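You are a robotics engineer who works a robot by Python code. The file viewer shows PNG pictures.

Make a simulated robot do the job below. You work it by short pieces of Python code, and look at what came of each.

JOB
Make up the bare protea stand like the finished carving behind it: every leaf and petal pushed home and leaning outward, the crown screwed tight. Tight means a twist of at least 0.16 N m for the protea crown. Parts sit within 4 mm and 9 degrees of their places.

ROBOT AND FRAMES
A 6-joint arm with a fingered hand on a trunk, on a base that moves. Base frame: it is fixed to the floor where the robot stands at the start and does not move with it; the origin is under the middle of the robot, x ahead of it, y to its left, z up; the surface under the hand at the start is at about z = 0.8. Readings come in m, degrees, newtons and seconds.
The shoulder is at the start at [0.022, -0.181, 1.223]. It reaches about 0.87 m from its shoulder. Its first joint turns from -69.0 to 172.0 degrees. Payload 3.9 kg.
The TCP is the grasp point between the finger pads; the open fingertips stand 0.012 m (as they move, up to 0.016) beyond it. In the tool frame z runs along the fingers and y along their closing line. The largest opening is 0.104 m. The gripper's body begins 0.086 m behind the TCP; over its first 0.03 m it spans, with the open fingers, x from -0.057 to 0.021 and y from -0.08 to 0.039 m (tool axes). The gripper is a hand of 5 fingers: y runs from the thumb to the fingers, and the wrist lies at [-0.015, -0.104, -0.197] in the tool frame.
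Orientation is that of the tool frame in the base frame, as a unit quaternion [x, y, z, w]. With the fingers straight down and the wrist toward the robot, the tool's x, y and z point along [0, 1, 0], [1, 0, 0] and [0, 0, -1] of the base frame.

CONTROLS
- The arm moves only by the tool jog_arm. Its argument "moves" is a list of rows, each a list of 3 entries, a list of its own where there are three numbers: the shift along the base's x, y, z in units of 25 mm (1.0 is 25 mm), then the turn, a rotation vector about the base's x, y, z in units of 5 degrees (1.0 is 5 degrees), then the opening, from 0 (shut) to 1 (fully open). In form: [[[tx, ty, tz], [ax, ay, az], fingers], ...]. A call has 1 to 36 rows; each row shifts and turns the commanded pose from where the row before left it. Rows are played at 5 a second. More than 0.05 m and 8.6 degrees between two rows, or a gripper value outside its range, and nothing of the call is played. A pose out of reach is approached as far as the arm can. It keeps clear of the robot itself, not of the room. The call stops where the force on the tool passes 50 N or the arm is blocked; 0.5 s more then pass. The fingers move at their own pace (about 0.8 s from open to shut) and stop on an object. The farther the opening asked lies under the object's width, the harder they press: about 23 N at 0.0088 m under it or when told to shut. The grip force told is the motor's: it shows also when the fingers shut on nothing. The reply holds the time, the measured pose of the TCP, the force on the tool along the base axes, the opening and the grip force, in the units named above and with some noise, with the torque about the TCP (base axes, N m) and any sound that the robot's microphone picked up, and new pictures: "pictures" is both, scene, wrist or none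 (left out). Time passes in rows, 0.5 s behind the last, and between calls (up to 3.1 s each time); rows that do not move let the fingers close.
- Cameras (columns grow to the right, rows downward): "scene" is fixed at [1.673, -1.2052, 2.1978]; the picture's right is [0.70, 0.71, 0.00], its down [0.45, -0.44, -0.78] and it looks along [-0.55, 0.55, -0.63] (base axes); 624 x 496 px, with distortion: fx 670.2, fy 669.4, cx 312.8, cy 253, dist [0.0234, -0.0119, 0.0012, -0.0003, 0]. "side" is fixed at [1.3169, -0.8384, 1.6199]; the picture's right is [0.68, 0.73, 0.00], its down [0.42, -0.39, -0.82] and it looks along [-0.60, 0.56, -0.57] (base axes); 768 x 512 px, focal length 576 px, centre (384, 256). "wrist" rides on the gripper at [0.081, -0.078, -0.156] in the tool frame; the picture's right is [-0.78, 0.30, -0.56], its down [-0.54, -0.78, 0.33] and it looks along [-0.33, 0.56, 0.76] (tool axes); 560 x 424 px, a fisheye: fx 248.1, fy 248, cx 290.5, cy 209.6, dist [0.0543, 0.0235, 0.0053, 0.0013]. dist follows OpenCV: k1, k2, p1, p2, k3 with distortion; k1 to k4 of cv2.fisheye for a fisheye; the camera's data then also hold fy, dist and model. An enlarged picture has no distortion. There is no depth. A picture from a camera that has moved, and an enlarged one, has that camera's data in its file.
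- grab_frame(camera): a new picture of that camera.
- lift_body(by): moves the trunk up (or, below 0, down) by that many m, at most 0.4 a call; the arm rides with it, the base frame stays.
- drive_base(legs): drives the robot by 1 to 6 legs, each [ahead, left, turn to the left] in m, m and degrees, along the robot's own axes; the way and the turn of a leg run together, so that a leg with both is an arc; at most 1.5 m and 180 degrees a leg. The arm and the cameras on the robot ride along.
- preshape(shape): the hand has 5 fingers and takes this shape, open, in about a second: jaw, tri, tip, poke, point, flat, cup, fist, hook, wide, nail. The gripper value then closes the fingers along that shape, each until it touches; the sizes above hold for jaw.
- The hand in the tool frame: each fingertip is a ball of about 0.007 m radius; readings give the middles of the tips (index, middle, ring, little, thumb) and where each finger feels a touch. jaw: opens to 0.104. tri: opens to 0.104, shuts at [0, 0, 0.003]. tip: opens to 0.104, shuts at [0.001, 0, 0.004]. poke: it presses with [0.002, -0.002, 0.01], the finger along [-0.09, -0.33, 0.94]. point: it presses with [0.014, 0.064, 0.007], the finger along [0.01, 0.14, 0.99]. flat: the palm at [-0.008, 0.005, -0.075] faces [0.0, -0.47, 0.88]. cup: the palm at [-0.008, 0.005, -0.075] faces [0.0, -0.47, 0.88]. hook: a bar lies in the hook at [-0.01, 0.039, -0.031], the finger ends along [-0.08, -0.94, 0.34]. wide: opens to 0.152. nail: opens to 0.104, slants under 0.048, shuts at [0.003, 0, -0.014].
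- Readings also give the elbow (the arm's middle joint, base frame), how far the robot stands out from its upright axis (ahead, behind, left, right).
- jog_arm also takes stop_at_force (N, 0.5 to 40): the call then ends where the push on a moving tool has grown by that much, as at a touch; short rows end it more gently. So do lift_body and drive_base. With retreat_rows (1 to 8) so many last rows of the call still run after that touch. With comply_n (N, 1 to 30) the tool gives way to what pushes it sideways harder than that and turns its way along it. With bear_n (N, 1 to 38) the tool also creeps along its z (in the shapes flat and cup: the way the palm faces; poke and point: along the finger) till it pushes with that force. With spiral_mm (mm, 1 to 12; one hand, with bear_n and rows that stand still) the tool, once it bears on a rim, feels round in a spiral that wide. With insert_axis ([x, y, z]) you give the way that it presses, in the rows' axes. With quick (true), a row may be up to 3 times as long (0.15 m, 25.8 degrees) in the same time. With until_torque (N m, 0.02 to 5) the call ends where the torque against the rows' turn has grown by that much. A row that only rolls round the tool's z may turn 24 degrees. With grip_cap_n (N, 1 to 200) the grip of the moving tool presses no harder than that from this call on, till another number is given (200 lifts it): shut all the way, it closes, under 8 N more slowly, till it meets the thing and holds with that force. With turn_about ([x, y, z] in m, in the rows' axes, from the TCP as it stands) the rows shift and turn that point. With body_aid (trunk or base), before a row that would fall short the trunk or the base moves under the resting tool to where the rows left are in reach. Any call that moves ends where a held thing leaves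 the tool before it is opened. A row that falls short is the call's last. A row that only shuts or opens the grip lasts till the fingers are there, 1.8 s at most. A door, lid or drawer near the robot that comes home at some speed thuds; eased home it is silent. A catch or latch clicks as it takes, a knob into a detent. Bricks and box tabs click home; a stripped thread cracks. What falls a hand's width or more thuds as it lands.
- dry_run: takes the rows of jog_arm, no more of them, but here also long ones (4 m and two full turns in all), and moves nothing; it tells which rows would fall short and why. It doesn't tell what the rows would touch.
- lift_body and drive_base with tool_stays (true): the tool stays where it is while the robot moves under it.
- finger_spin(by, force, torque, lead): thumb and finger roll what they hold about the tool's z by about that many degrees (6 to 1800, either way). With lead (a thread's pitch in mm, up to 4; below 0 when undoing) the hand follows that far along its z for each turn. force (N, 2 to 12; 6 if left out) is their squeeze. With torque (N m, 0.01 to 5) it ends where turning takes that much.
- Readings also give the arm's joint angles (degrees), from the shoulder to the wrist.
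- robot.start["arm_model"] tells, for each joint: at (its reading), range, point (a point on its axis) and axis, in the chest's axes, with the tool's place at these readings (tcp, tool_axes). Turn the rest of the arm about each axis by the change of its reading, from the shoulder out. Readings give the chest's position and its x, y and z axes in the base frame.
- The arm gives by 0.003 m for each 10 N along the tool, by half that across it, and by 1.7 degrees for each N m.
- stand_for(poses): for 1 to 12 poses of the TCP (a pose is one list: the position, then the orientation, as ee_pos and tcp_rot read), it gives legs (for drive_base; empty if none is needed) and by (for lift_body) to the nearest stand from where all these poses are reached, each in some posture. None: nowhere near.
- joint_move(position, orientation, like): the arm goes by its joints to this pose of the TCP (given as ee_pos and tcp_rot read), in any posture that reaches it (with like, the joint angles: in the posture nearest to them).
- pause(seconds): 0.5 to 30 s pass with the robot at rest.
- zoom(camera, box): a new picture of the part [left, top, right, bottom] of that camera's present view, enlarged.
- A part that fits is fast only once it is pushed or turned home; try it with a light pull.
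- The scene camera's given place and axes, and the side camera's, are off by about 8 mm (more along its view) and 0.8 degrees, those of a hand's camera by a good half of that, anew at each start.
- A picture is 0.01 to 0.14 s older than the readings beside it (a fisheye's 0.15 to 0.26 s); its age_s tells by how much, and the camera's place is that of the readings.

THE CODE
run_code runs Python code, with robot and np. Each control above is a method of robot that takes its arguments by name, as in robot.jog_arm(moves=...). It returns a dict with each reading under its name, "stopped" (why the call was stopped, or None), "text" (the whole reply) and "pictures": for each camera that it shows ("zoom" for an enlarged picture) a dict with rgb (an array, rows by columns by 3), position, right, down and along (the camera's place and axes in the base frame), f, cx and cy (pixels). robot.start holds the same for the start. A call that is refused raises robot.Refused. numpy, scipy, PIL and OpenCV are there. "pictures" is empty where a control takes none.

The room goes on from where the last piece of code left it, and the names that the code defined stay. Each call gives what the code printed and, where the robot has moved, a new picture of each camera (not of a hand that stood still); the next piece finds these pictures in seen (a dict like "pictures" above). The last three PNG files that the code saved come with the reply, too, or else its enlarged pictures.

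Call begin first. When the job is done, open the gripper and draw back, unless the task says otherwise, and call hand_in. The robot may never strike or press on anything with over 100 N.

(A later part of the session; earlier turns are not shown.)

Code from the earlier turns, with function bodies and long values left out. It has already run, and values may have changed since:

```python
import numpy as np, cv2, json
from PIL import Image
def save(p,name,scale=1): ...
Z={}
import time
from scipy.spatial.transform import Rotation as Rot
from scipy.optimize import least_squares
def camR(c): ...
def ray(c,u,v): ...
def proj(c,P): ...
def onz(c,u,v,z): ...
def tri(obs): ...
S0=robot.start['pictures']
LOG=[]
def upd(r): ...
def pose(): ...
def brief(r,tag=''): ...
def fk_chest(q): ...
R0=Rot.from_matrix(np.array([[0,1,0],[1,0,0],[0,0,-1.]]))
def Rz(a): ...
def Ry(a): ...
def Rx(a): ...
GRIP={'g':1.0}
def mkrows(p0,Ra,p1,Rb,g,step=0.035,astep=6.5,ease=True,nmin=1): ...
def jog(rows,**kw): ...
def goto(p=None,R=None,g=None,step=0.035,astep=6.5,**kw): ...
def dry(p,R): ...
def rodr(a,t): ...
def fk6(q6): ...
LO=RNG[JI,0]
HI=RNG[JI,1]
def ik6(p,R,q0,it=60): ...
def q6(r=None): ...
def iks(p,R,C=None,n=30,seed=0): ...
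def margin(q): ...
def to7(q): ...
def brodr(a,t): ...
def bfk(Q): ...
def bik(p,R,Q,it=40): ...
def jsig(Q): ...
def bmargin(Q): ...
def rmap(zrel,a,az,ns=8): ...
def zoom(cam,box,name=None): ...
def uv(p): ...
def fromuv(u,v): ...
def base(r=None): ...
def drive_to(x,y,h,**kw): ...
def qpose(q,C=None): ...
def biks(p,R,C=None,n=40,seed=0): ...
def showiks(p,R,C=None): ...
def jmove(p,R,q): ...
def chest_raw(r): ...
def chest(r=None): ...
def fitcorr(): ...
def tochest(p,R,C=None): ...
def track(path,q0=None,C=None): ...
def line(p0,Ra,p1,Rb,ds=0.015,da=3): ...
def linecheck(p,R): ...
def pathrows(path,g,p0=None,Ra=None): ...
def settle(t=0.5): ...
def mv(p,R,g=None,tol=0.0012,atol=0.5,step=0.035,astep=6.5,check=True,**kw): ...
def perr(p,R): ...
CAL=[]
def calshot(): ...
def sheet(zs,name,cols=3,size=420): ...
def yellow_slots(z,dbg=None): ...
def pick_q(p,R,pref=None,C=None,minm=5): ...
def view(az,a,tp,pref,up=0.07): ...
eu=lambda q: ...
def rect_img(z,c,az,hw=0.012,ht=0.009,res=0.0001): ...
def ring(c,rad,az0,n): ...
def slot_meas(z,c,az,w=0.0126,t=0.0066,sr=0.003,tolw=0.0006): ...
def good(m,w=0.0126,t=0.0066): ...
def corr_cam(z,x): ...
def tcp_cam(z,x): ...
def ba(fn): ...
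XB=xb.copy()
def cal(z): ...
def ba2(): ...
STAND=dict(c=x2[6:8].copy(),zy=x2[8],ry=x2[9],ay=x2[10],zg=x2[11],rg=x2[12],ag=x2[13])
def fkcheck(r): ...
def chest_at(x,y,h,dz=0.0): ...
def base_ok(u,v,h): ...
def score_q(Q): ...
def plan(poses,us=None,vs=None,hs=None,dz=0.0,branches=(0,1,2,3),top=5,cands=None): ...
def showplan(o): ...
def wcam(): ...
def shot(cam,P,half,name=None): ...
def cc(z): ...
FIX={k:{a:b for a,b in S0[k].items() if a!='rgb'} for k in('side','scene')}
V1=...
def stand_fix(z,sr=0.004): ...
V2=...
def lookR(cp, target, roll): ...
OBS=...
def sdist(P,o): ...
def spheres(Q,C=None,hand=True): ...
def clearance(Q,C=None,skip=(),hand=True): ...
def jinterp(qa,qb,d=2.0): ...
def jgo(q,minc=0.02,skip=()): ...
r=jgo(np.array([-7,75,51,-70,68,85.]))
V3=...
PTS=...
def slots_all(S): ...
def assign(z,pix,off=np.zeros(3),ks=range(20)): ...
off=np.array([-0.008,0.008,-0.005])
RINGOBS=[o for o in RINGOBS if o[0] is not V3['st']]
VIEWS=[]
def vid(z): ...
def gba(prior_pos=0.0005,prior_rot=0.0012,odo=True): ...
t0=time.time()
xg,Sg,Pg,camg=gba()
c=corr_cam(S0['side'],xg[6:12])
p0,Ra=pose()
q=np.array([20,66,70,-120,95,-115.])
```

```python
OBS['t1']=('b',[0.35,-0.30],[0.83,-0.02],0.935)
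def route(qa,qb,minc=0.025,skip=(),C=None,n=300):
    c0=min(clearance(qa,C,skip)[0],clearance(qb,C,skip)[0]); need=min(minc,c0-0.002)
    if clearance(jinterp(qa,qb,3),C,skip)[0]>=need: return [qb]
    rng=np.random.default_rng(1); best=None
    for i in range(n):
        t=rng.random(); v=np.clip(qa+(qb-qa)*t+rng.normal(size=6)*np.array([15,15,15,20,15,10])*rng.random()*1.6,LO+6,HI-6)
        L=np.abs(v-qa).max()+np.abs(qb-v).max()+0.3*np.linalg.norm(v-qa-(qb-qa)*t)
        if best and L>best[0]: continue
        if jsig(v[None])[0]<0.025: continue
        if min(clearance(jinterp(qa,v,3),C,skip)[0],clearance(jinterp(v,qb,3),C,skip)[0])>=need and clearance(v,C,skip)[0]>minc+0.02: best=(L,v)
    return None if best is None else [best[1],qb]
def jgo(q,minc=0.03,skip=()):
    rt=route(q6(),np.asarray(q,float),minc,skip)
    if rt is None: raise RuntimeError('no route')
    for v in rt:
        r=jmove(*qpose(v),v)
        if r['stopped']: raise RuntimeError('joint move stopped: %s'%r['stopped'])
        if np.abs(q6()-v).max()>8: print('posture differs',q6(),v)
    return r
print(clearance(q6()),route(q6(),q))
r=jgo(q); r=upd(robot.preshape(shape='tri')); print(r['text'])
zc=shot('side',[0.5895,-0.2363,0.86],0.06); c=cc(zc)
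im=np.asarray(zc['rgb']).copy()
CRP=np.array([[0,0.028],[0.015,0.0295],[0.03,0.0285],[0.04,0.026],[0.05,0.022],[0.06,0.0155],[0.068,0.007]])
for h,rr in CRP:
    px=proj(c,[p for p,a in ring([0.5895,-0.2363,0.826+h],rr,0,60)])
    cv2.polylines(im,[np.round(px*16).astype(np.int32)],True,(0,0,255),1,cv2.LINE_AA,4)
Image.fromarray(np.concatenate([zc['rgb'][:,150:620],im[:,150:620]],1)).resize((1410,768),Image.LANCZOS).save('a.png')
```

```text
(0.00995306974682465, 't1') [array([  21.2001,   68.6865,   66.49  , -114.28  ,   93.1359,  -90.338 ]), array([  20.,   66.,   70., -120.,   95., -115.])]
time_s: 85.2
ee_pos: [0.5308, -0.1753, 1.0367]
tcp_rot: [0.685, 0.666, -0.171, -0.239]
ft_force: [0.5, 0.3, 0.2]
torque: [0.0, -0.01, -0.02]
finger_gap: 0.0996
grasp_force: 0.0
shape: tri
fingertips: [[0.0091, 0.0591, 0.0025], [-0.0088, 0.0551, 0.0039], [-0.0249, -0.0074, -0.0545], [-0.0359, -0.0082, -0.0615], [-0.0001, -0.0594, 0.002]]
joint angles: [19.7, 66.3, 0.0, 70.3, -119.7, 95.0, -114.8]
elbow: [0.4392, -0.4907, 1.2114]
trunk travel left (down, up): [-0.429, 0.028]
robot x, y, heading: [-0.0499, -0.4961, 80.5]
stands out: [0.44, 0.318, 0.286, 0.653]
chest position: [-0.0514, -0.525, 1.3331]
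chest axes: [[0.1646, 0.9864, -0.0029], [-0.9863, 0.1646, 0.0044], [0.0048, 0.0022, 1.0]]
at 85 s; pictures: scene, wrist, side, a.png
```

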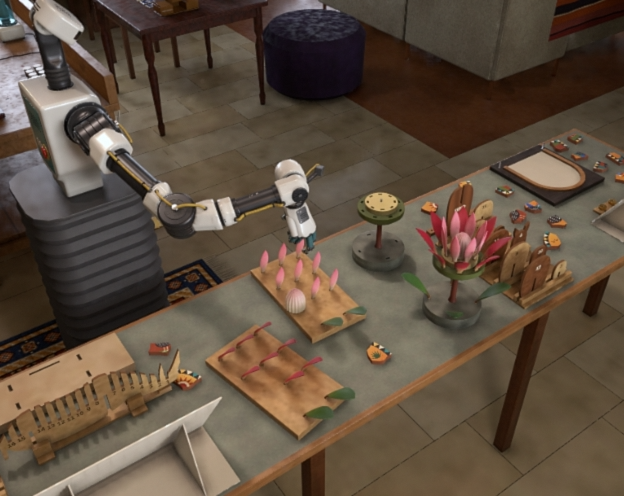

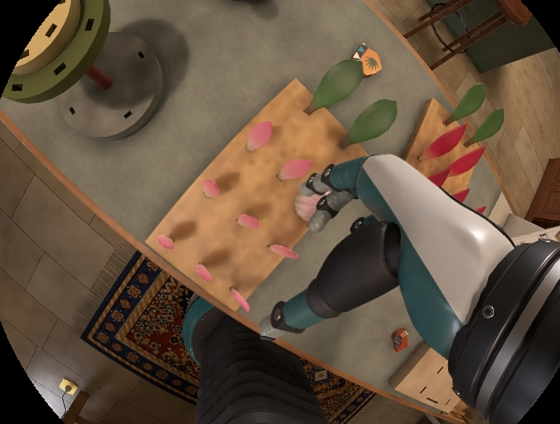

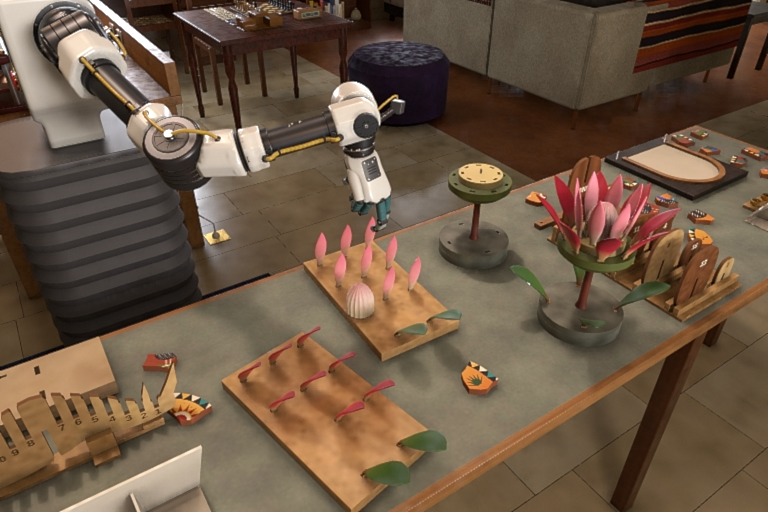

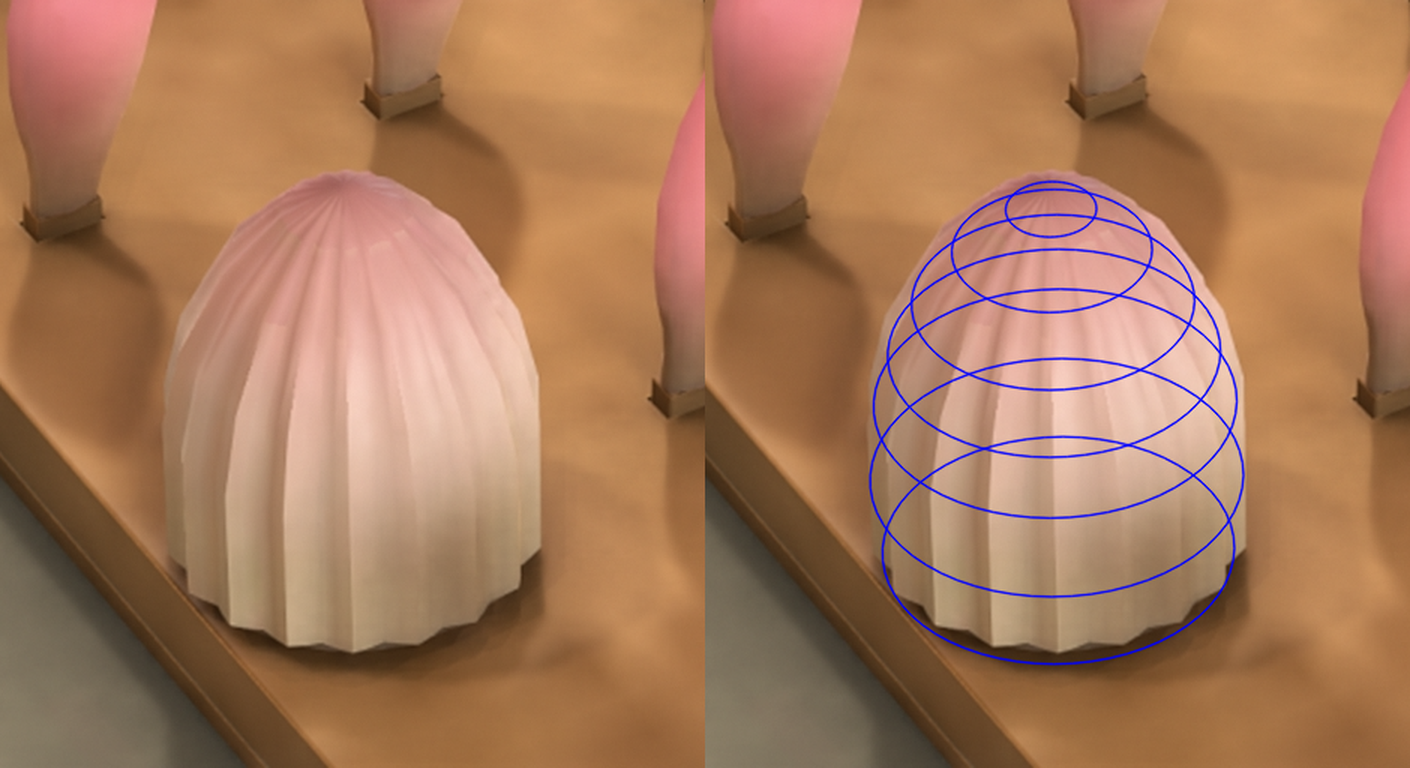

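```python
t0=time.time()
CR=np.array([0.5893,-0.2363,0.826])
for az in (-35,-50):
    R=Rz(az)*R0; poses=[(CR+[0,0,h],R) for h in (0.03,0.1,0.17)]
    print(az); showplan(plan(poses,hs=[20,50,80],us=np.arange(-0.1,0.14,0.045),vs=np.arange(-0.7,0.11,0.07),top=5))
SC=np.r_[STAND['c'],STAND['zy']]
for a0,a1 in ((10,110),(-20,80),(40,140)):
    poses=[(SC+[0,0,0.035],Rz(a)*R0) for a in np.arange(a0,a1+1,20)]
    print(a0,a1); showplan(plan(poses,hs=[20,50,80,110],us=np.arange(-0.1,0.14,0.045),vs=np.arange(-0.35,0.4,0.07),top=5))
print(time.time()-t0)
```

```text
-35
  1.00 [-0.01  0.07 20.  ] [  7.  27.  84.  -4. -70.  58.]
  1.00 [-0.055 -0.07  20.   ] [ 27.   9.  62. -23. -67.  57.]
  1.00 [-0.055 -0.14  20.   ] [ 33.   2.  53. -31. -66.  62.]
  1.00 [-0.1   0.07 20.  ] [ 27.  25.  55.  -6. -59.  50.]
  1.00 [-0.1  0.  20. ] [ 32.  17.  52. -15. -60.  54.]
-50
  1.00 [-0.1  0.  20. ] [ 37.  15.  44. -23. -65.  70.]
  1.00 [-0.1   0.07 20.  ] [ 32.  22.  48. -15. -64.  66.]
  1.00 [-0.055 -0.14  20.   ] [ 39.   0.  43. -37. -71.  79.]
  0.97 [-0.055 -0.07  20.   ] [ 32.   7.  55. -30. -73.  73.]
  0.97 [-0.055  0.07  20.   ] [ 21.  23.  66. -13. -72.  67.]
10 110
  0.80 [ 0.035 -0.28  80.   ] [ 37.  26.  79. -10. -97.  54.]
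  0.72 [-0.01 -0.28 80.  ] [ 39.  31.  73.  -6. -93.  53.]
  0.67 [-0.01 -0.14 50.  ] [ 42.  -1.  78. -24. -90.  34.]
  0.67 [-0.1   0.07 50.  ] [ 17.  40. 106.  17. -94.  44.]
  0.61 [ 0.035 -0.21  50.   ] [ 48. -10.  65. -32. -85.  40.]
-20 80
  1.00 [-0.055 -0.14  50.   ] [ 53.   0.  54. -35. -92.  64.]
  0.92 [-0.1  -0.07 50.  ] [ 47.   9.  65. -27. -95.  58.]
  0.87 [-0.055 -0.28  80.   ] [ 55.  28.  43. -21. -93.  75.]
  0.85 [-0.1  -0.14 50.  ] [ 60.   4.  41. -32. -85.  65.]
  0.82 [-0.01 -0.14 50.  ] [ 49.  -4.  63. -39. -97.  63.]
40 140
  0.37 [ 0.035 -0.28  80.   ] [ 29.  36.  89.  13. -88.  34.]
  0.32 [-0.01 -0.21 80.  ] [  7.  60. 101.  34. -78.  50.]
  0.23 [-0.01  0.35 20.  ] [-28. 105. 100. -68.  24. 161.]
  0.12 [ 0.035 -0.21  80.   ] [  9.  54. 108.  28. -86.  51.]
  0.09 [-0.01  0.07 20.  ] [  35.    9.   92. -159.   92.  164.]
5.344412565231323
at 85 s; pictures: none, as the robot has not moved
```

```python
def plan2(groups,cands,branches=(0,1,2,3),top=6,dz=0.0):
    tot={}
    for gi,g in enumerate(groups):
        o=plan(g,cands=cands,branches=branches,top=5000,dz=dz); best={}
        for s,c,q in o: best.setdefault(c,(s,q))
        cands=[c for c in cands if c in best]
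        for c in cands: tot.setdefault(c,[]).append(best[c])
        if not cands: return []
    out=sorted([(min(s for s,q in tot[c])+0.01*np.mean([s for s,q in tot[c]]),c,[q for s,q in tot[c]]) for c in cands],key=lambda x:-x[0])
    return out[:top]
def grid(us,vs,hs): return [(round(float(u),3),round(float(v),3),float(h)) for u in us for v in vs for h in hs if base_ok(u,v,h)]
SEEDS=np.array([[-25,120,80,-60,65,0],[-25,120,90,120,-60,0],[10,55,80,-125,90,0],[25,25,75,0,-85,0]],float)
g1=[(CR+[0,0,h],Rz(-45)*R0) for h in (0.03,0.1,0.17)]
g2=[(SC+[0,0,0.035],Rz(a)*R0) for a in np.arange(-25,66,15)]
o=plan2([g1,g2],grid(np.arange(-0.12,0.11,0.03),np.arange(-0.3,0.11,0.04),[20,30,40,50,60]),branches=(3,))
for s,c,qs in o: print(round(s,2),c,[np.round(q) for q in qs])
```

```text
1.0 (-0.12, 0.1, 30.0) [array([ 19.,  38.,  56.,   2., -62.,  66.]), array([ 44.,   1.,  73., -29., -93.,  47.])]
0.98 (-0.12, -0.06, 40.0) [array([ 18.,  33.,  61.,  -5., -72.,  77.]), array([ 58.,  -1.,  45., -34., -86.,  63.])]
0.93 (-0.12, -0.02, 40.0) [array([ 13.,  38.,  64.,   1., -71.,  78.]), array([ 52.,   2.,  58., -32., -91.,  58.])]
0.91 (-0.12, 0.06, 30.0) [array([ 22.,  34.,  55.,  -3., -64.,  67.]), array([ 48.,  -3.,  65., -33., -90.,  50.])]
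0.84 (-0.09, 0.1, 30.0) [array([  9.,  40.,  67.,   4., -66.,  71.]), array([ 40.,  -2.,  80., -32., -96.,  45.])]
0.8 (-0.09, -0.06, 40.0) [array([ 11.,  34.,  71.,  -4., -77.,  80.]), array([ 53.,  -3.,  54., -36., -91.,  62.])]
at 85 s; pictures: none, as the robot has not moved
```

```python
def drive_uv(u,v,h,minc=0.02):
    # check the sweep of arm and base, then drive: first the shift, then the turn (or the reverse)
    b=base(); x,y=fromuv(u,v); q=q6()
    def seq(order):
        pts=[]
        for t in np.linspace(0,1,15):
            pts.append((b[0]+(x-b[0])*t,b[1]+(y-b[1])*t,b[2] if order==0 else h))
            pts.append((x,y,b[2]+(h-b[2])*t) if order==0 else (b[0],b[1],b[2]+(h-b[2])*t))
        ok=True
        for X,Y,H in pts:
            uu,vv=uv(np.array([X,Y]))
            if not base_ok(uu-0.006,vv,H): ok=False
        return ok,min(clearance(q,chest_at(*p))[0] for p in pts)
    res=[seq(0),seq(1)]
    k=max((0,1),key=lambda i:(res[i][0],res[i][1]))
    if not res[k][0] or res[k][1]<minc: raise RuntimeError('drive not clear %s'%(res,))
    if k==1: drive_to(b[0],b[1],h); h=base()[2]
    r=drive_to(x,y,h)
    if r['stopped']: raise RuntimeError('drive stopped')
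    return r
def fine(p,R,tol=0.0004,atol=0.3,n=4,g=None):
    for i in range(n):
        p0,Ra=pose(); e=np.linalg.norm(p0-p); a=np.degrees((Ra*R.inv()).magnitude())
        if e<tol and a<atol: break
        g_=GRIP['g'] if g is None else g
        rows=mkrows(p0,Ra,p,R,g_,0.01,3)+[[[0,0,0],[0,0,0],g_]]
        r=jog(rows)
        if r['stopped']: break
    return perr(p,R)
p0,Ra=pose(); mv(p0+[0,0,0.1],Ra)
r=jgo(np.array([45,35,75,-10,-80,60.])); print(pose()[0],clearance(q6()))
```

```text
[ 0.6433 -0.0332  1.1935] (0.10837417908781778, 'model')
at 93 s; pictures: scene, wrist, side
```

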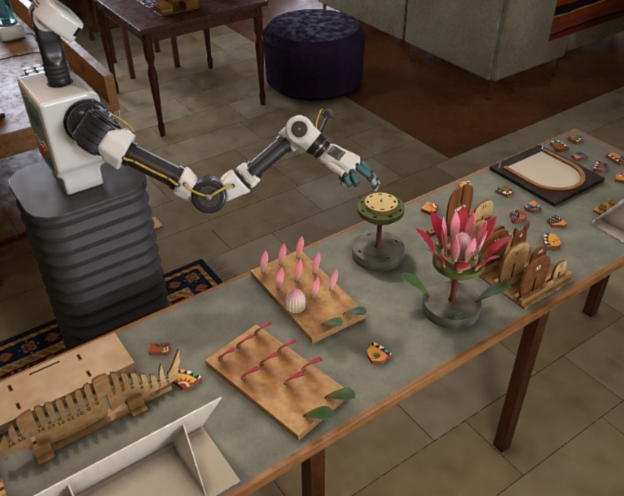

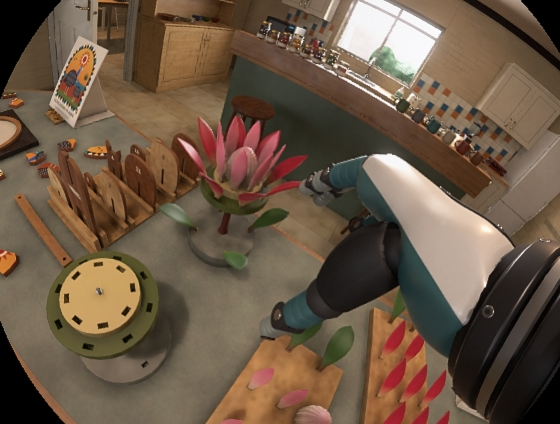

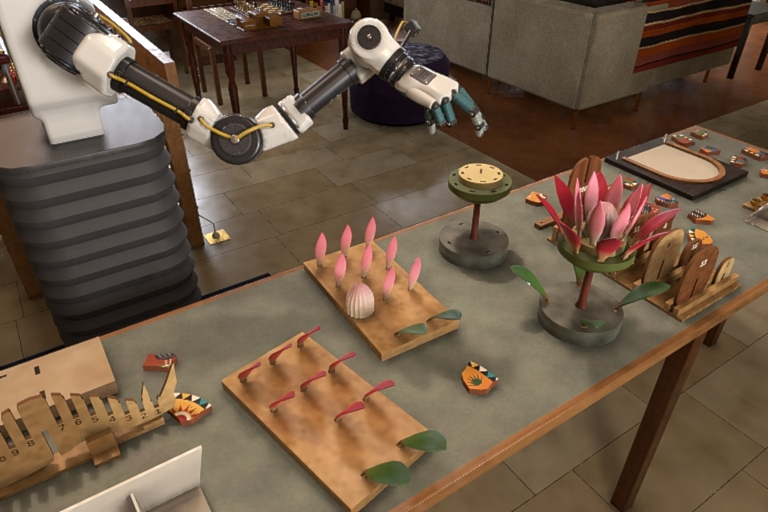

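```python
def grip(g,n=3,**kw):
    r=jog([[[0,0,0],[0,0,0],float(g)]]*n,**kw); return r
settle()
V4=dict(m=shot('wrist',[0.915,0.10,1.0],0.11),ml=shot('wrist',[0.915,0.10,0.86],0.13),st=shot('wrist',SC,0.09),rk=shot('wrist',[0.68,0.3,0.85],0.16))
print(stand_fix(V4['st']).mean(0))
sheet([V4['m'],V4['ml'],V4['rk']],'b.png',3,560)
ims=[]; ws=[]
for g in (0.7,0.25,0.0):
    r=grip(g); print(g,r['finger_gap'],r['grasp_force'],r['fingertips'])
    p,R=pose(); z=shot('side',p+R.apply([0,-0.01,-0.05]),0.085); ims.append(z); ws.append(shot('wrist',p+R.apply([0,0,0.0]),0.06))
sheet(ims,'a.png',2,768); sheet(ws,'c.png',3,500)
print(r['text'])
```

```text
[-2.5082 -2.4758  0.    ]
0.7 0.071 0.0 [[0.0088, 0.043, 0.0038], [-0.0093, 0.0432, 0.0038], [-0.0249, -0.0074, -0.0545], [-0.0357, -0.0089, -0.0617], [-0.0003, -0.0437, 0.0027]]
0.25 0.0263 0.1 [[0.0091, 0.0204, 0.0039], [-0.009, 0.0198, 0.0039], [-0.0249, -0.0074, -0.0545], [-0.0371, -0.0083, -0.063], [0.0001, -0.0207, 0.0031]]
0.0 0.0001 22.9 [[0.0075, 0.0032, 0.0041], [-0.0102, 0.0009, 0.0033], [-0.0242, -0.0074, -0.0606], [-0.0356, -0.0079, -0.0671], [-0.0004, -0.0012, 0.001]]
time_s: 98.2
ee_pos: [0.6426, -0.0353, 1.1942]
tcp_rot: [0.641, 0.739, 0.206, -0.019]
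ft_force: [0.5, 0.9, -0.2]
mean force: [-0.07, -0.06, -0.12]
torque: [-0.02, -0.01, 0.01]
finger_gap: 0.0001
grasp_force: 22.9
shape: tri
fingertips: [[0.0075, 0.0032, 0.0041], [-0.0102, 0.0009, 0.0033], [-0.0242, -0.0074, -0.0606], [-0.0356, -0.0079, -0.0671], [-0.0004, -0.0012, 0.001]]
joint angles: [44.3, 35.6, 0.0, 75.8, -9.3, -80.3, 60.3]
elbow: [0.3532, -0.3398, 1.165]
joints allow a turn about the tool's z of: [60.0, -120.0]
trunk travel left (down, up): [-0.438, 0.019]
robot x, y, heading: [-0.0499, -0.4961, 80.5]
stands out: [0.588, 0.318, 0.286, 0.651]
chest position: [-0.0532, -0.5236, 1.3412]
chest axes: [[0.1646, 0.9864, -0.0026], [-0.9864, 0.1646, 0.0037], [0.0041, 0.002, 1.0]]
at 98 s; pictures: scene, wrist, side, b.png, a.png, c.png
```

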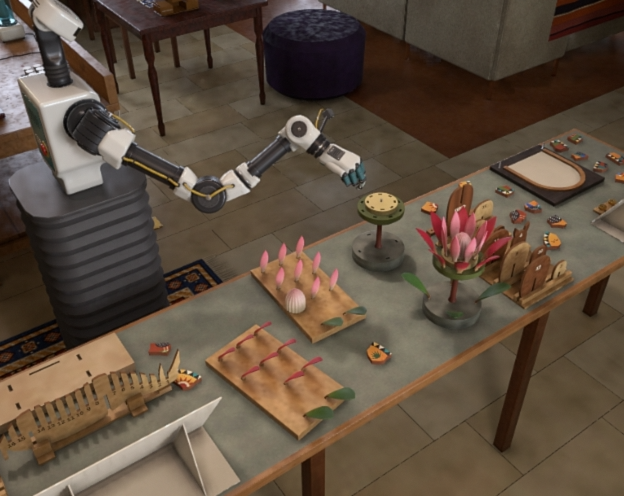

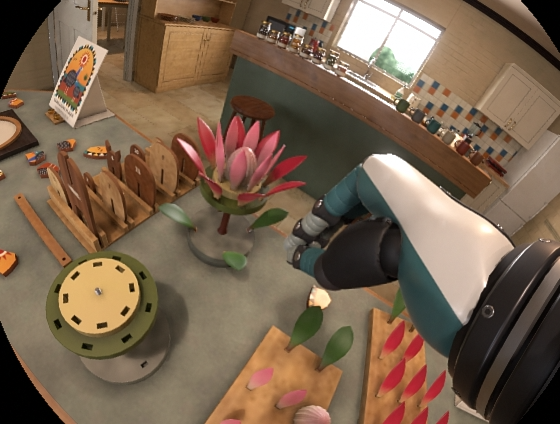

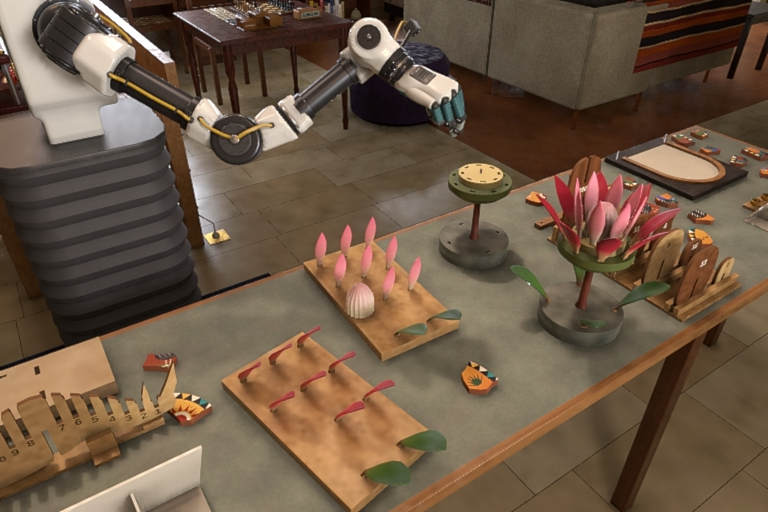

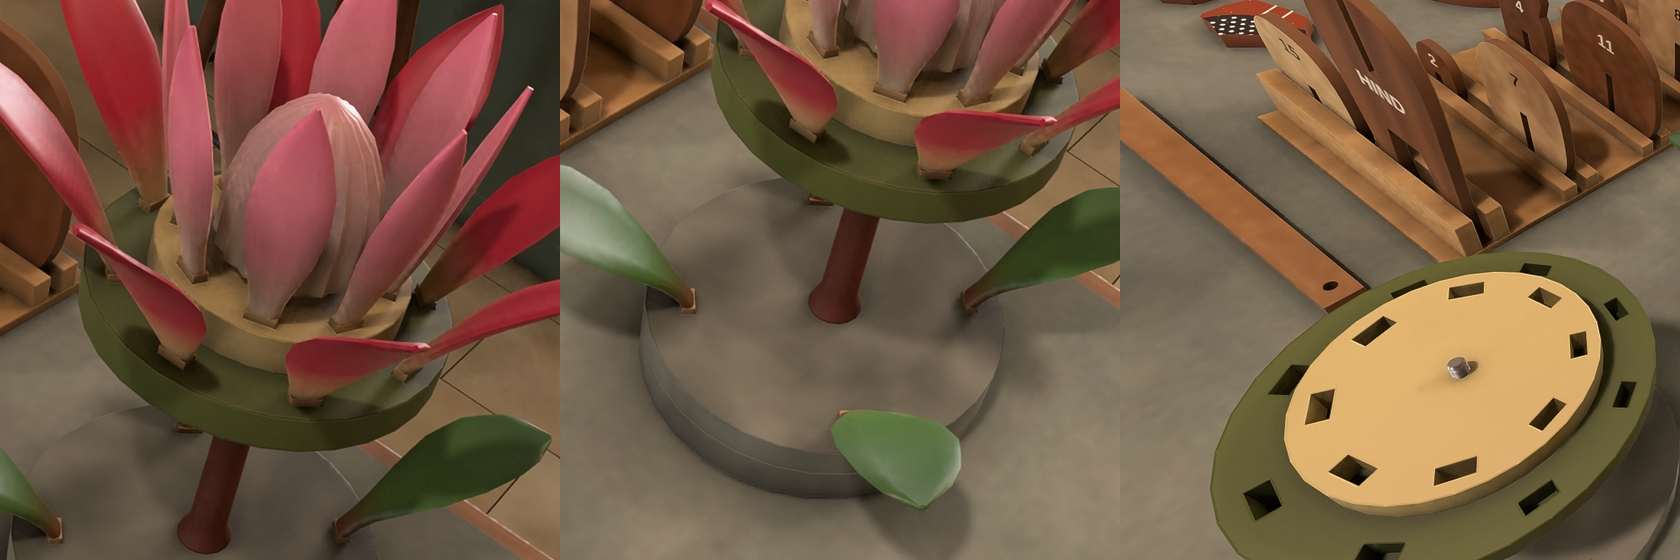

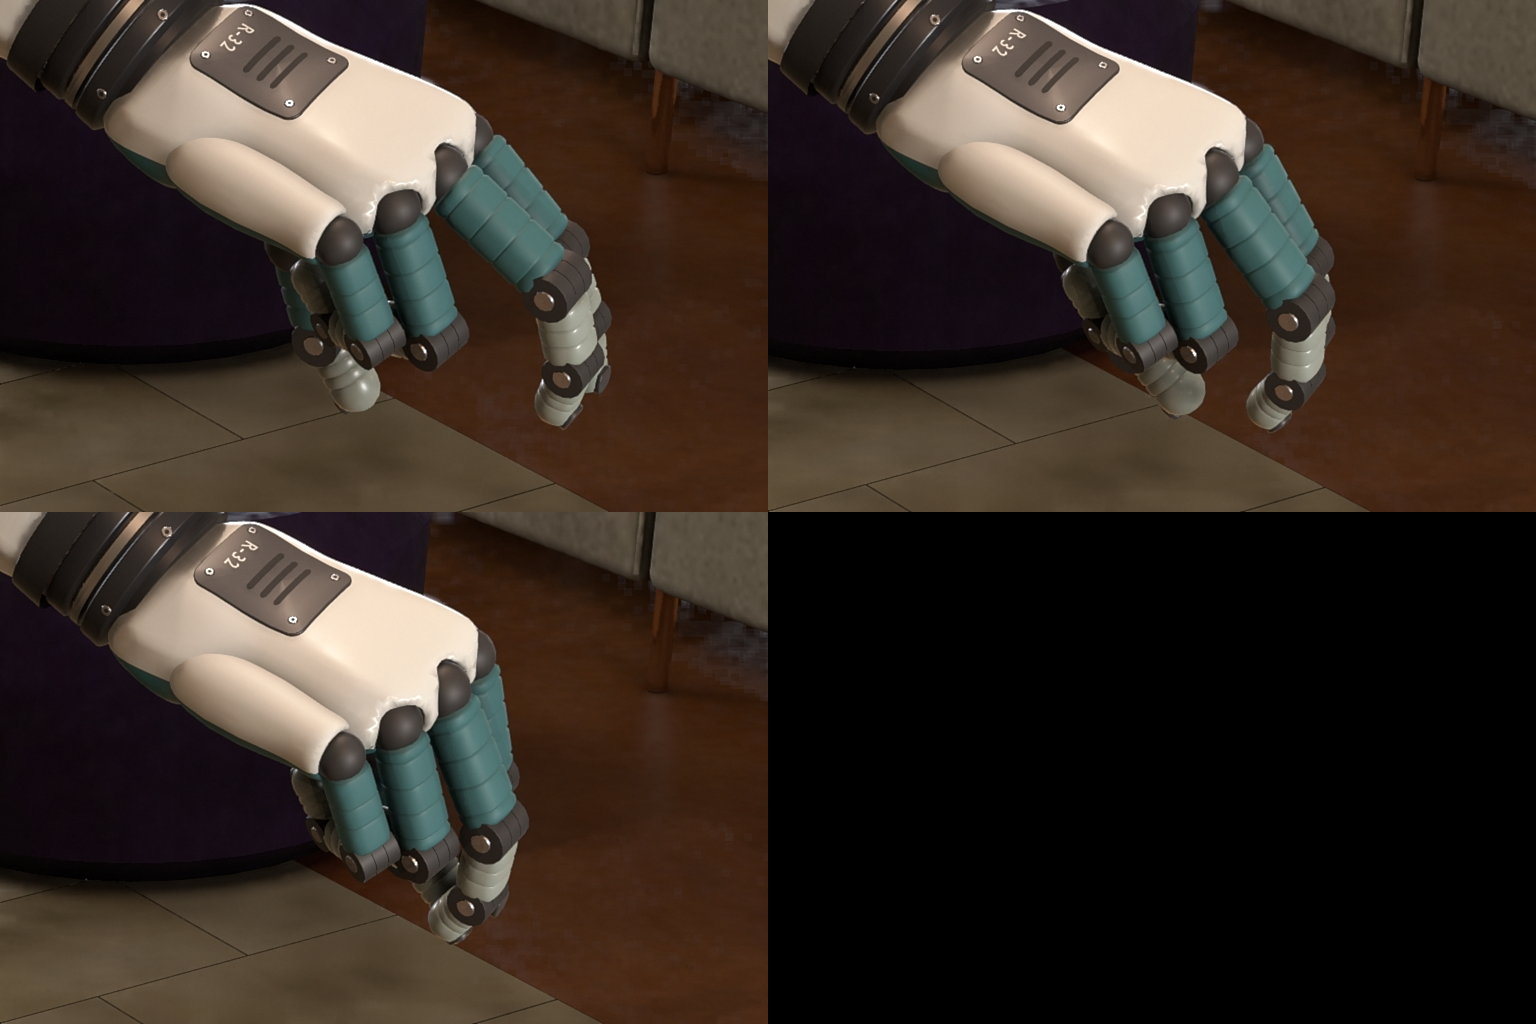

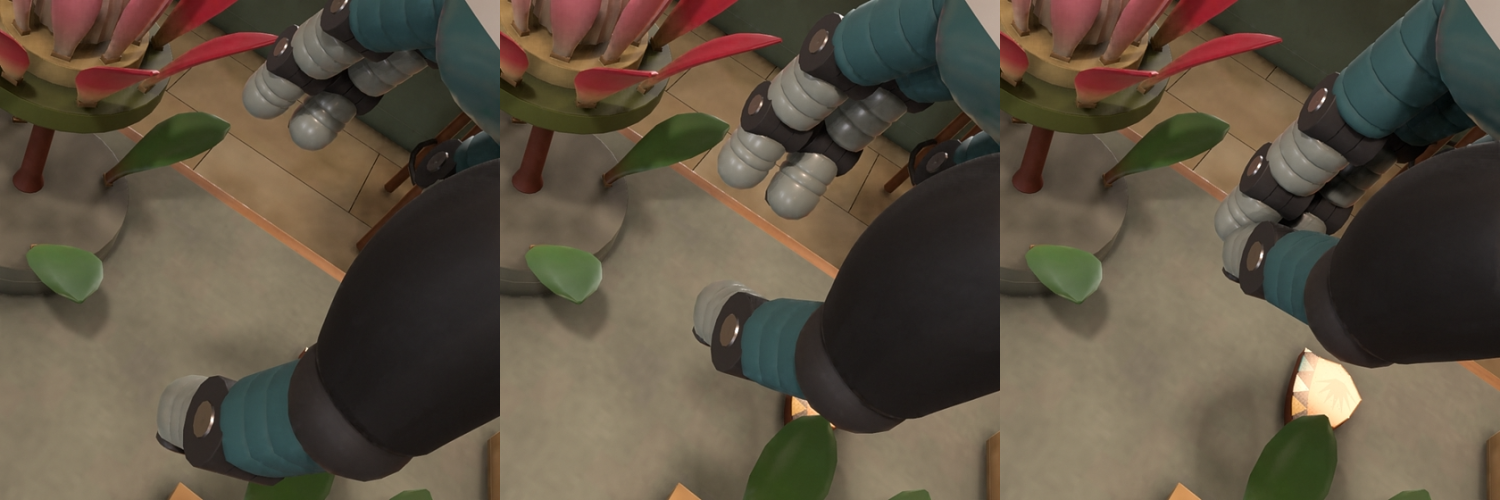

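```python
grip(0.78)
r=drive_uv(-0.12,-0.06,40); print(base(),uv(base()))
R=Rz(-45)*R0; p=CR+[0,0,0.16]
q=pick_q(p,R,lambda q:q[1]<80 and q[4]<0); print(q,linecheck(p,R),clearance(q))
jgo(q); print(fine(p,R)); settle()
z=shot('wrist',CR+[0,0,0.035],0.06); V5=z
def draw_crown(z,c0,ax=np.array([0,0,1.]),name=None,col=(0,0,255)):
    c=cc(z); im=np.asarray(z['rgb']).copy(); e1=np.cross(ax,[1,0,0.]); e1/=np.linalg.norm(e1); e2=np.cross(ax,e1); t=np.linspace(0,2*np.pi,80)
    for h,rr in ((0.003,0.030),(0.034,0.030),(0.072,0.001)):
        px=proj(c,c0+h*ax+rr*(np.cos(t)[:,None]*e1+np.sin(t)[:,None]*e2)); cv2.polylines(im,[np.round(px*16).astype(np.int32)],True,col,1,cv2.LINE_AA,4)
    if name: Image.fromarray(im).save(name)
    return im
sheet([draw_crown(z,CR)],'a.png',1,900)
```

```text
[-0.1216 -0.0393 40.    ] [-0.1132 -0.0592]
[ 15.9356  42.5265  83.1643   4.7542 -92.8145  75.9327] (array([ 15.9355,  42.5265,  83.1644,   4.7542, -92.8145,  75.9327]), 22.185473909062708, 0.0835462679454033) (0.036000000000000046, 't1')
(array([0.2, 0. , 0.3]), array([-0.2118, -0.0877, -0.0776]))
at 108 s; pictures: scene, wrist, side, a.png
```

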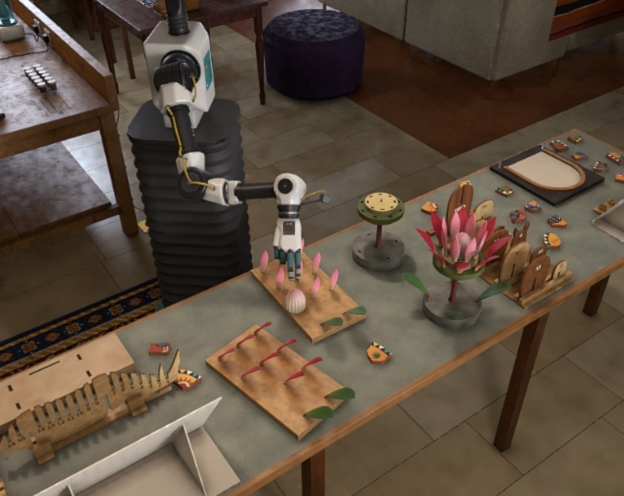

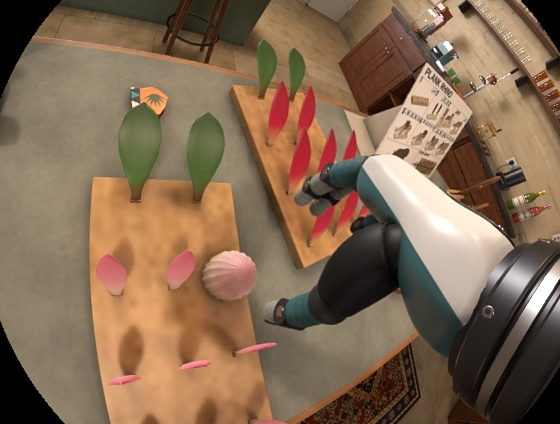

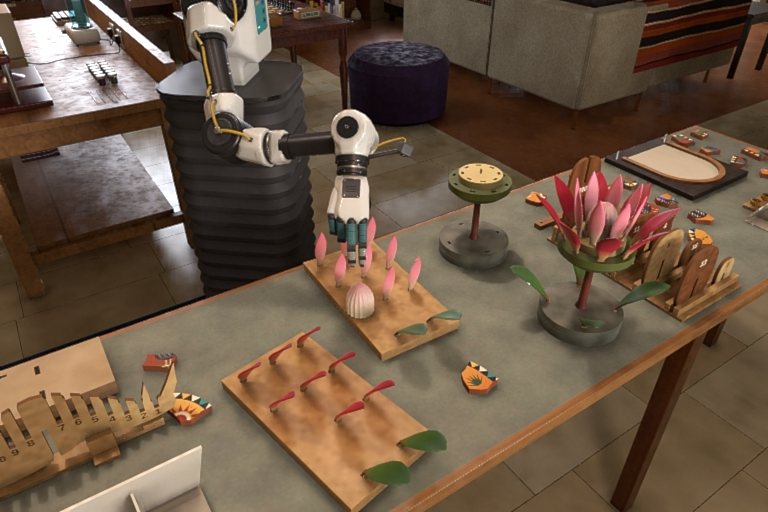

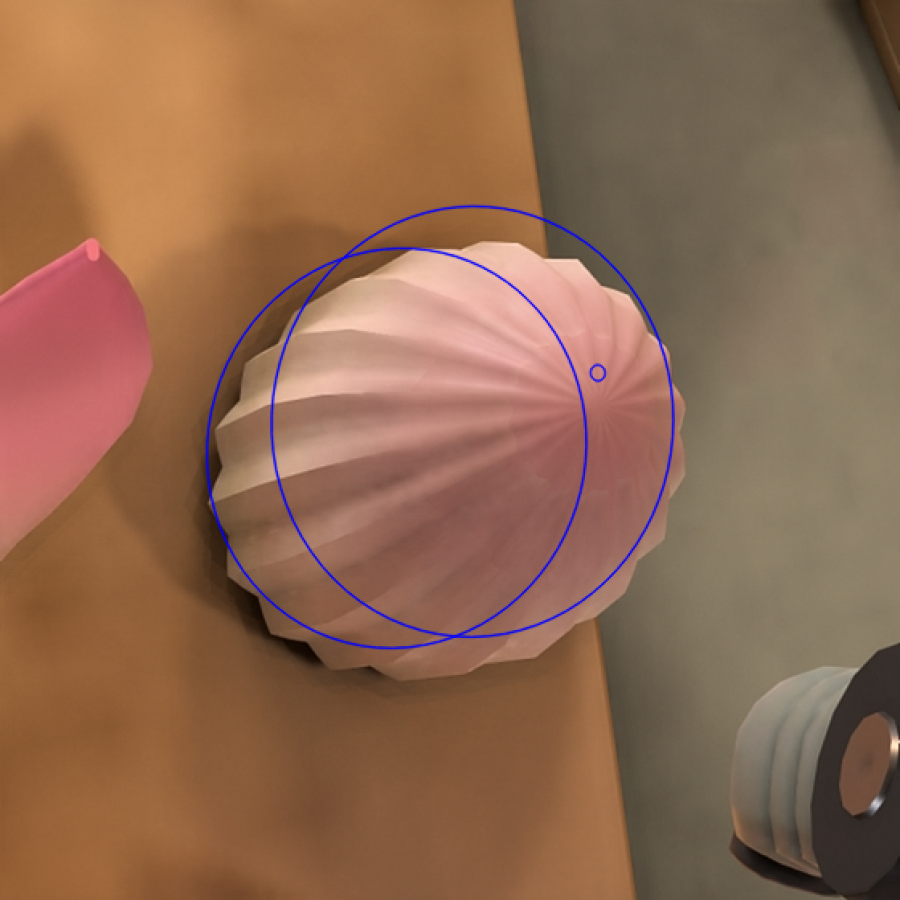

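```python
a=onz(cc(V5),600*560/900,408*560/900,0.898); print(a)
CR2=np.r_[a[:2],0.826]
R=Rz(-45)*R0
mv(CR2+[0,0,0.09],R,step=0.02); print(fine(CR2+[0,0,0.09],R)); settle()
z=shot('wrist',CR2+[0,0,0.035],0.06); V5=z
s=shot('side',CR2+[0,0,0.07],0.08)
sheet([draw_crown(z,CR2)],'a.png',1,840); sheet([draw_crown(s,CR)],'b.png',1,900)
```

```text
[ 0.5849 -0.2352  0.898 ]
(array([ 0.1852, -2.1181,  0.3   ]), array([-0.1497,  0.062 ,  0.0282]))
at 113 s; pictures: scene, wrist, side, a.png, b.png
```

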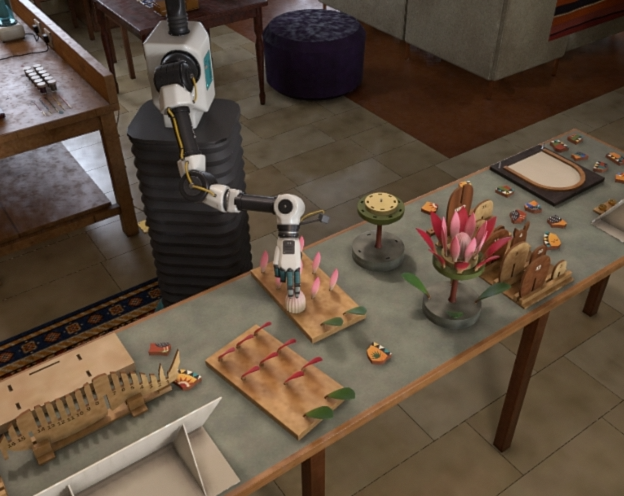

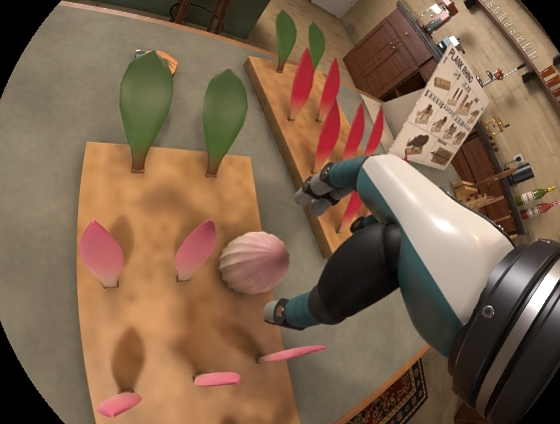

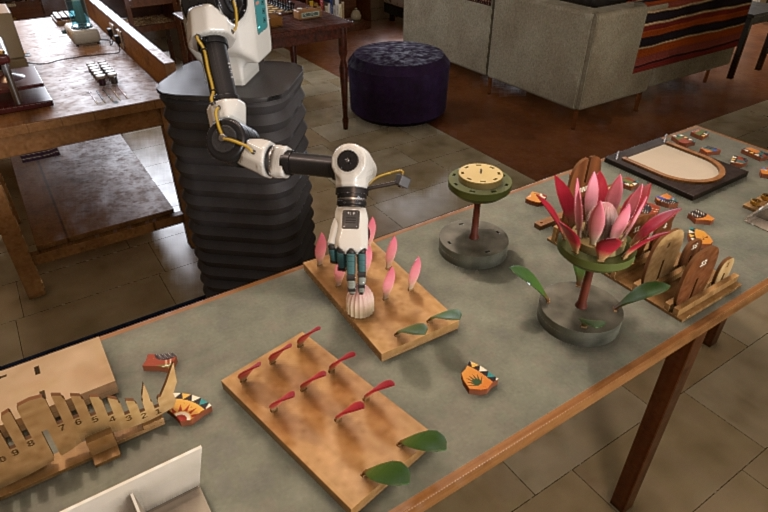

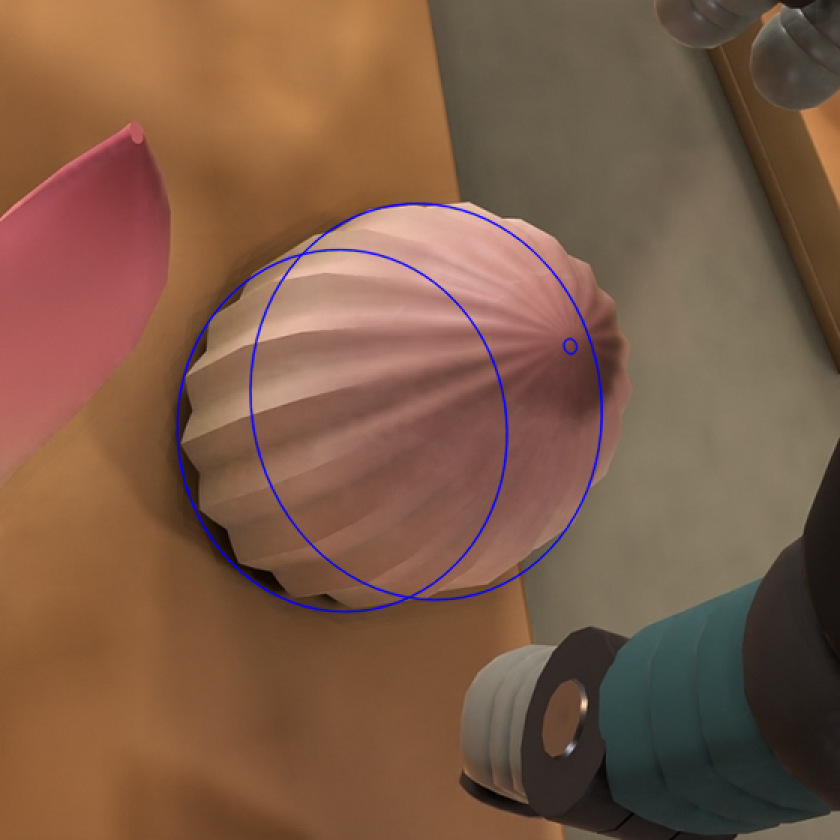

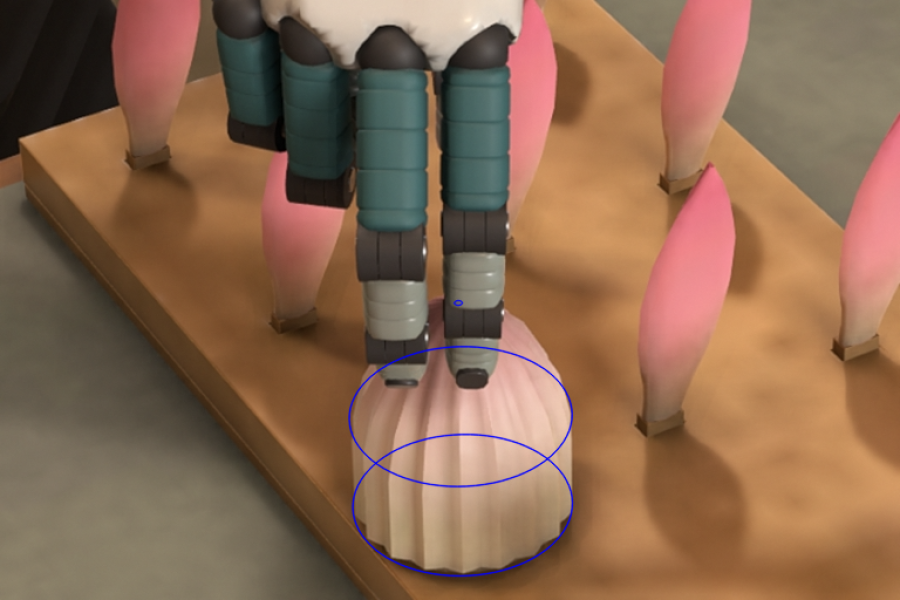

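```python
for x in LOG[-8:]: print(x['time_s'],np.array(x['ee_pos']),x['joint angles'],x['chest position'])
g=GRIP['g']; Zr=[[0,0,0],[0,0,0],g]
def step(d,rv=(0,0,0),nz=1,**kw):
    g=GRIP['g']; return jog([[(np.array(d)/0.025).tolist(),(np.array(rv)/5).tolist(),g]]+[[[0,0,0],[0,0,0],g]]*nz,**kw)
for d in ([0,0,0],[0,0,0],[0,0.001,0],[0,0,0],[0,0.001,0],[0,0.0005,0],[0,-0.0005,0],[0,-0.0005,0],[0,-0.0005,0],[0,0,0],[0.001,0,0],[-0.001,0,0]):
    p0=pose()[0]; r=step(d); print(np.array(d)*1000,(pose()[0]-p0)*1000,r['time_s'],r['joint angles'],r['chest position'])
```

```text
107.9 [ 0.5895 -0.2363  0.9863] [16.2, 42.4, 0.0, 82.8, 4.5, -92.7, 75.7] [-0.1401, -0.0658, 1.3412]
108.4 [ 0.5896 -0.2364  0.9866] [16.2, 42.4, 0.0, 82.9, 4.5, -92.8, 75.8] [-0.1401, -0.0657, 1.3412]
109.8 [ 0.584  -0.2352  0.9148] [14.1, 37.0, 0.0, 74.9, -0.6, -83.1, 77.8] [-0.1403, -0.0657, 1.3412]
110.7 [ 0.5858 -0.2352  0.9167] [14.6, 37.3, 0.0, 74.7, 0.1, -83.4, 77.3] [-0.1402, -0.0656, 1.3412]
111.7 [ 0.5833 -0.2359  0.9163] [14.1, 37.1, 0.0, 75.1, -0.4, -83.3, 77.7] [-0.1403, -0.0656, 1.3412]
112.2 [ 0.5854 -0.2337  0.9162] [14.5, 36.9, 0.0, 74.7, -0.6, -83.2, 77.5] [-0.1402, -0.0655, 1.3412]
112.8 [ 0.5851 -0.2373  0.9163] [14.2, 37.2, 0.0, 74.9, -0.3, -83.2, 77.6] [-0.1403, -0.0657, 1.3412]
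113.3 [ 0.5851 -0.2372  0.9164] [14.2, 37.2, 0.0, 74.9, -0.3, -83.2, 77.6] [-0.1402, -0.0656, 1.3412]
[0 0 0] [ 0.   0.1 -0.1] 113.7 [14.2, 37.2, 0.0, 74.9, -0.3, -83.2, 77.6] [-0.1402, -0.0657, 1.3412]
[0 0 0] [0.  0.1 0. ] 114.2 [14.2, 37.2, 0.0, 74.9, -0.3, -83.2, 77.6] [-0.1402, -0.0657, 1.3412]
[0. 1. 0.] [-0.4  1.8 -0.5] 114.7 [14.3, 37.0, 0.0, 74.8, -0.6, -83.2, 77.6] [-0.1402, -0.0656, 1.3412]
[0 0 0] [0.1 0.  0.1] 115.2 [14.3, 37.0, 0.0, 74.8, -0.6, -83.2, 77.6] [-0.1402, -0.0657, 1.3412]
[0. 1. 0.] [ 1.2  1.2 -1. ] 115.7 [14.7, 36.8, 0.0, 74.4, -0.8, -83.1, 77.4] [-0.1403, -0.0657, 1.3412]
[0.  0.5 0. ] [-0.4  1.   0.8] 116.3 [14.8, 36.6, 0.0, 74.4, -1.0, -83.2, 77.4] [-0.1403, -0.0656, 1.3412]
[ 0.  -0.5  0. ] [ 0.7 -0.7 -0.6] 116.7 [14.8, 36.8, 0.0, 74.3, -0.8, -83.1, 77.4] [-0.1402, -0.0657, 1.3412]
[ 0.  -0.5  0. ] [-0.1 -0.1  0. ] 117.2 [14.8, 36.8, 0.0, 74.4, -0.8, -83.1, 77.4] [-0.1402, -0.0656, 1.3412]
[ 0.  -0.5  0. ] [-1.3 -1.6  0. ] 118.0 [14.7, 36.9, 0.0, 74.2, -0.7, -82.9, 77.4] [-0.1402, -0.0656, 1.3412]
[0 0 0] [0.1 0.  0.2] 118.4 [14.7, 36.9, 0.0, 74.2, -0.7, -82.9, 77.4] [-0.1403, -0.0656, 1.3412]
[1. 0. 0.] [0.4 0.4 0.2] 118.9 [14.8, 36.8, 0.0, 74.1, -0.8, -82.9, 77.4] [-0.1403, -0.0657, 1.3412]
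[-1.  0.  0.] [0.2 0.  0.9] 119.6 [14.6, 36.8, 0.0, 74.5, -0.7, -83.1, 77.5] [-0.1403, -0.0656, 1.3412]
at 120 s; pictures: scene, wrist, side
```

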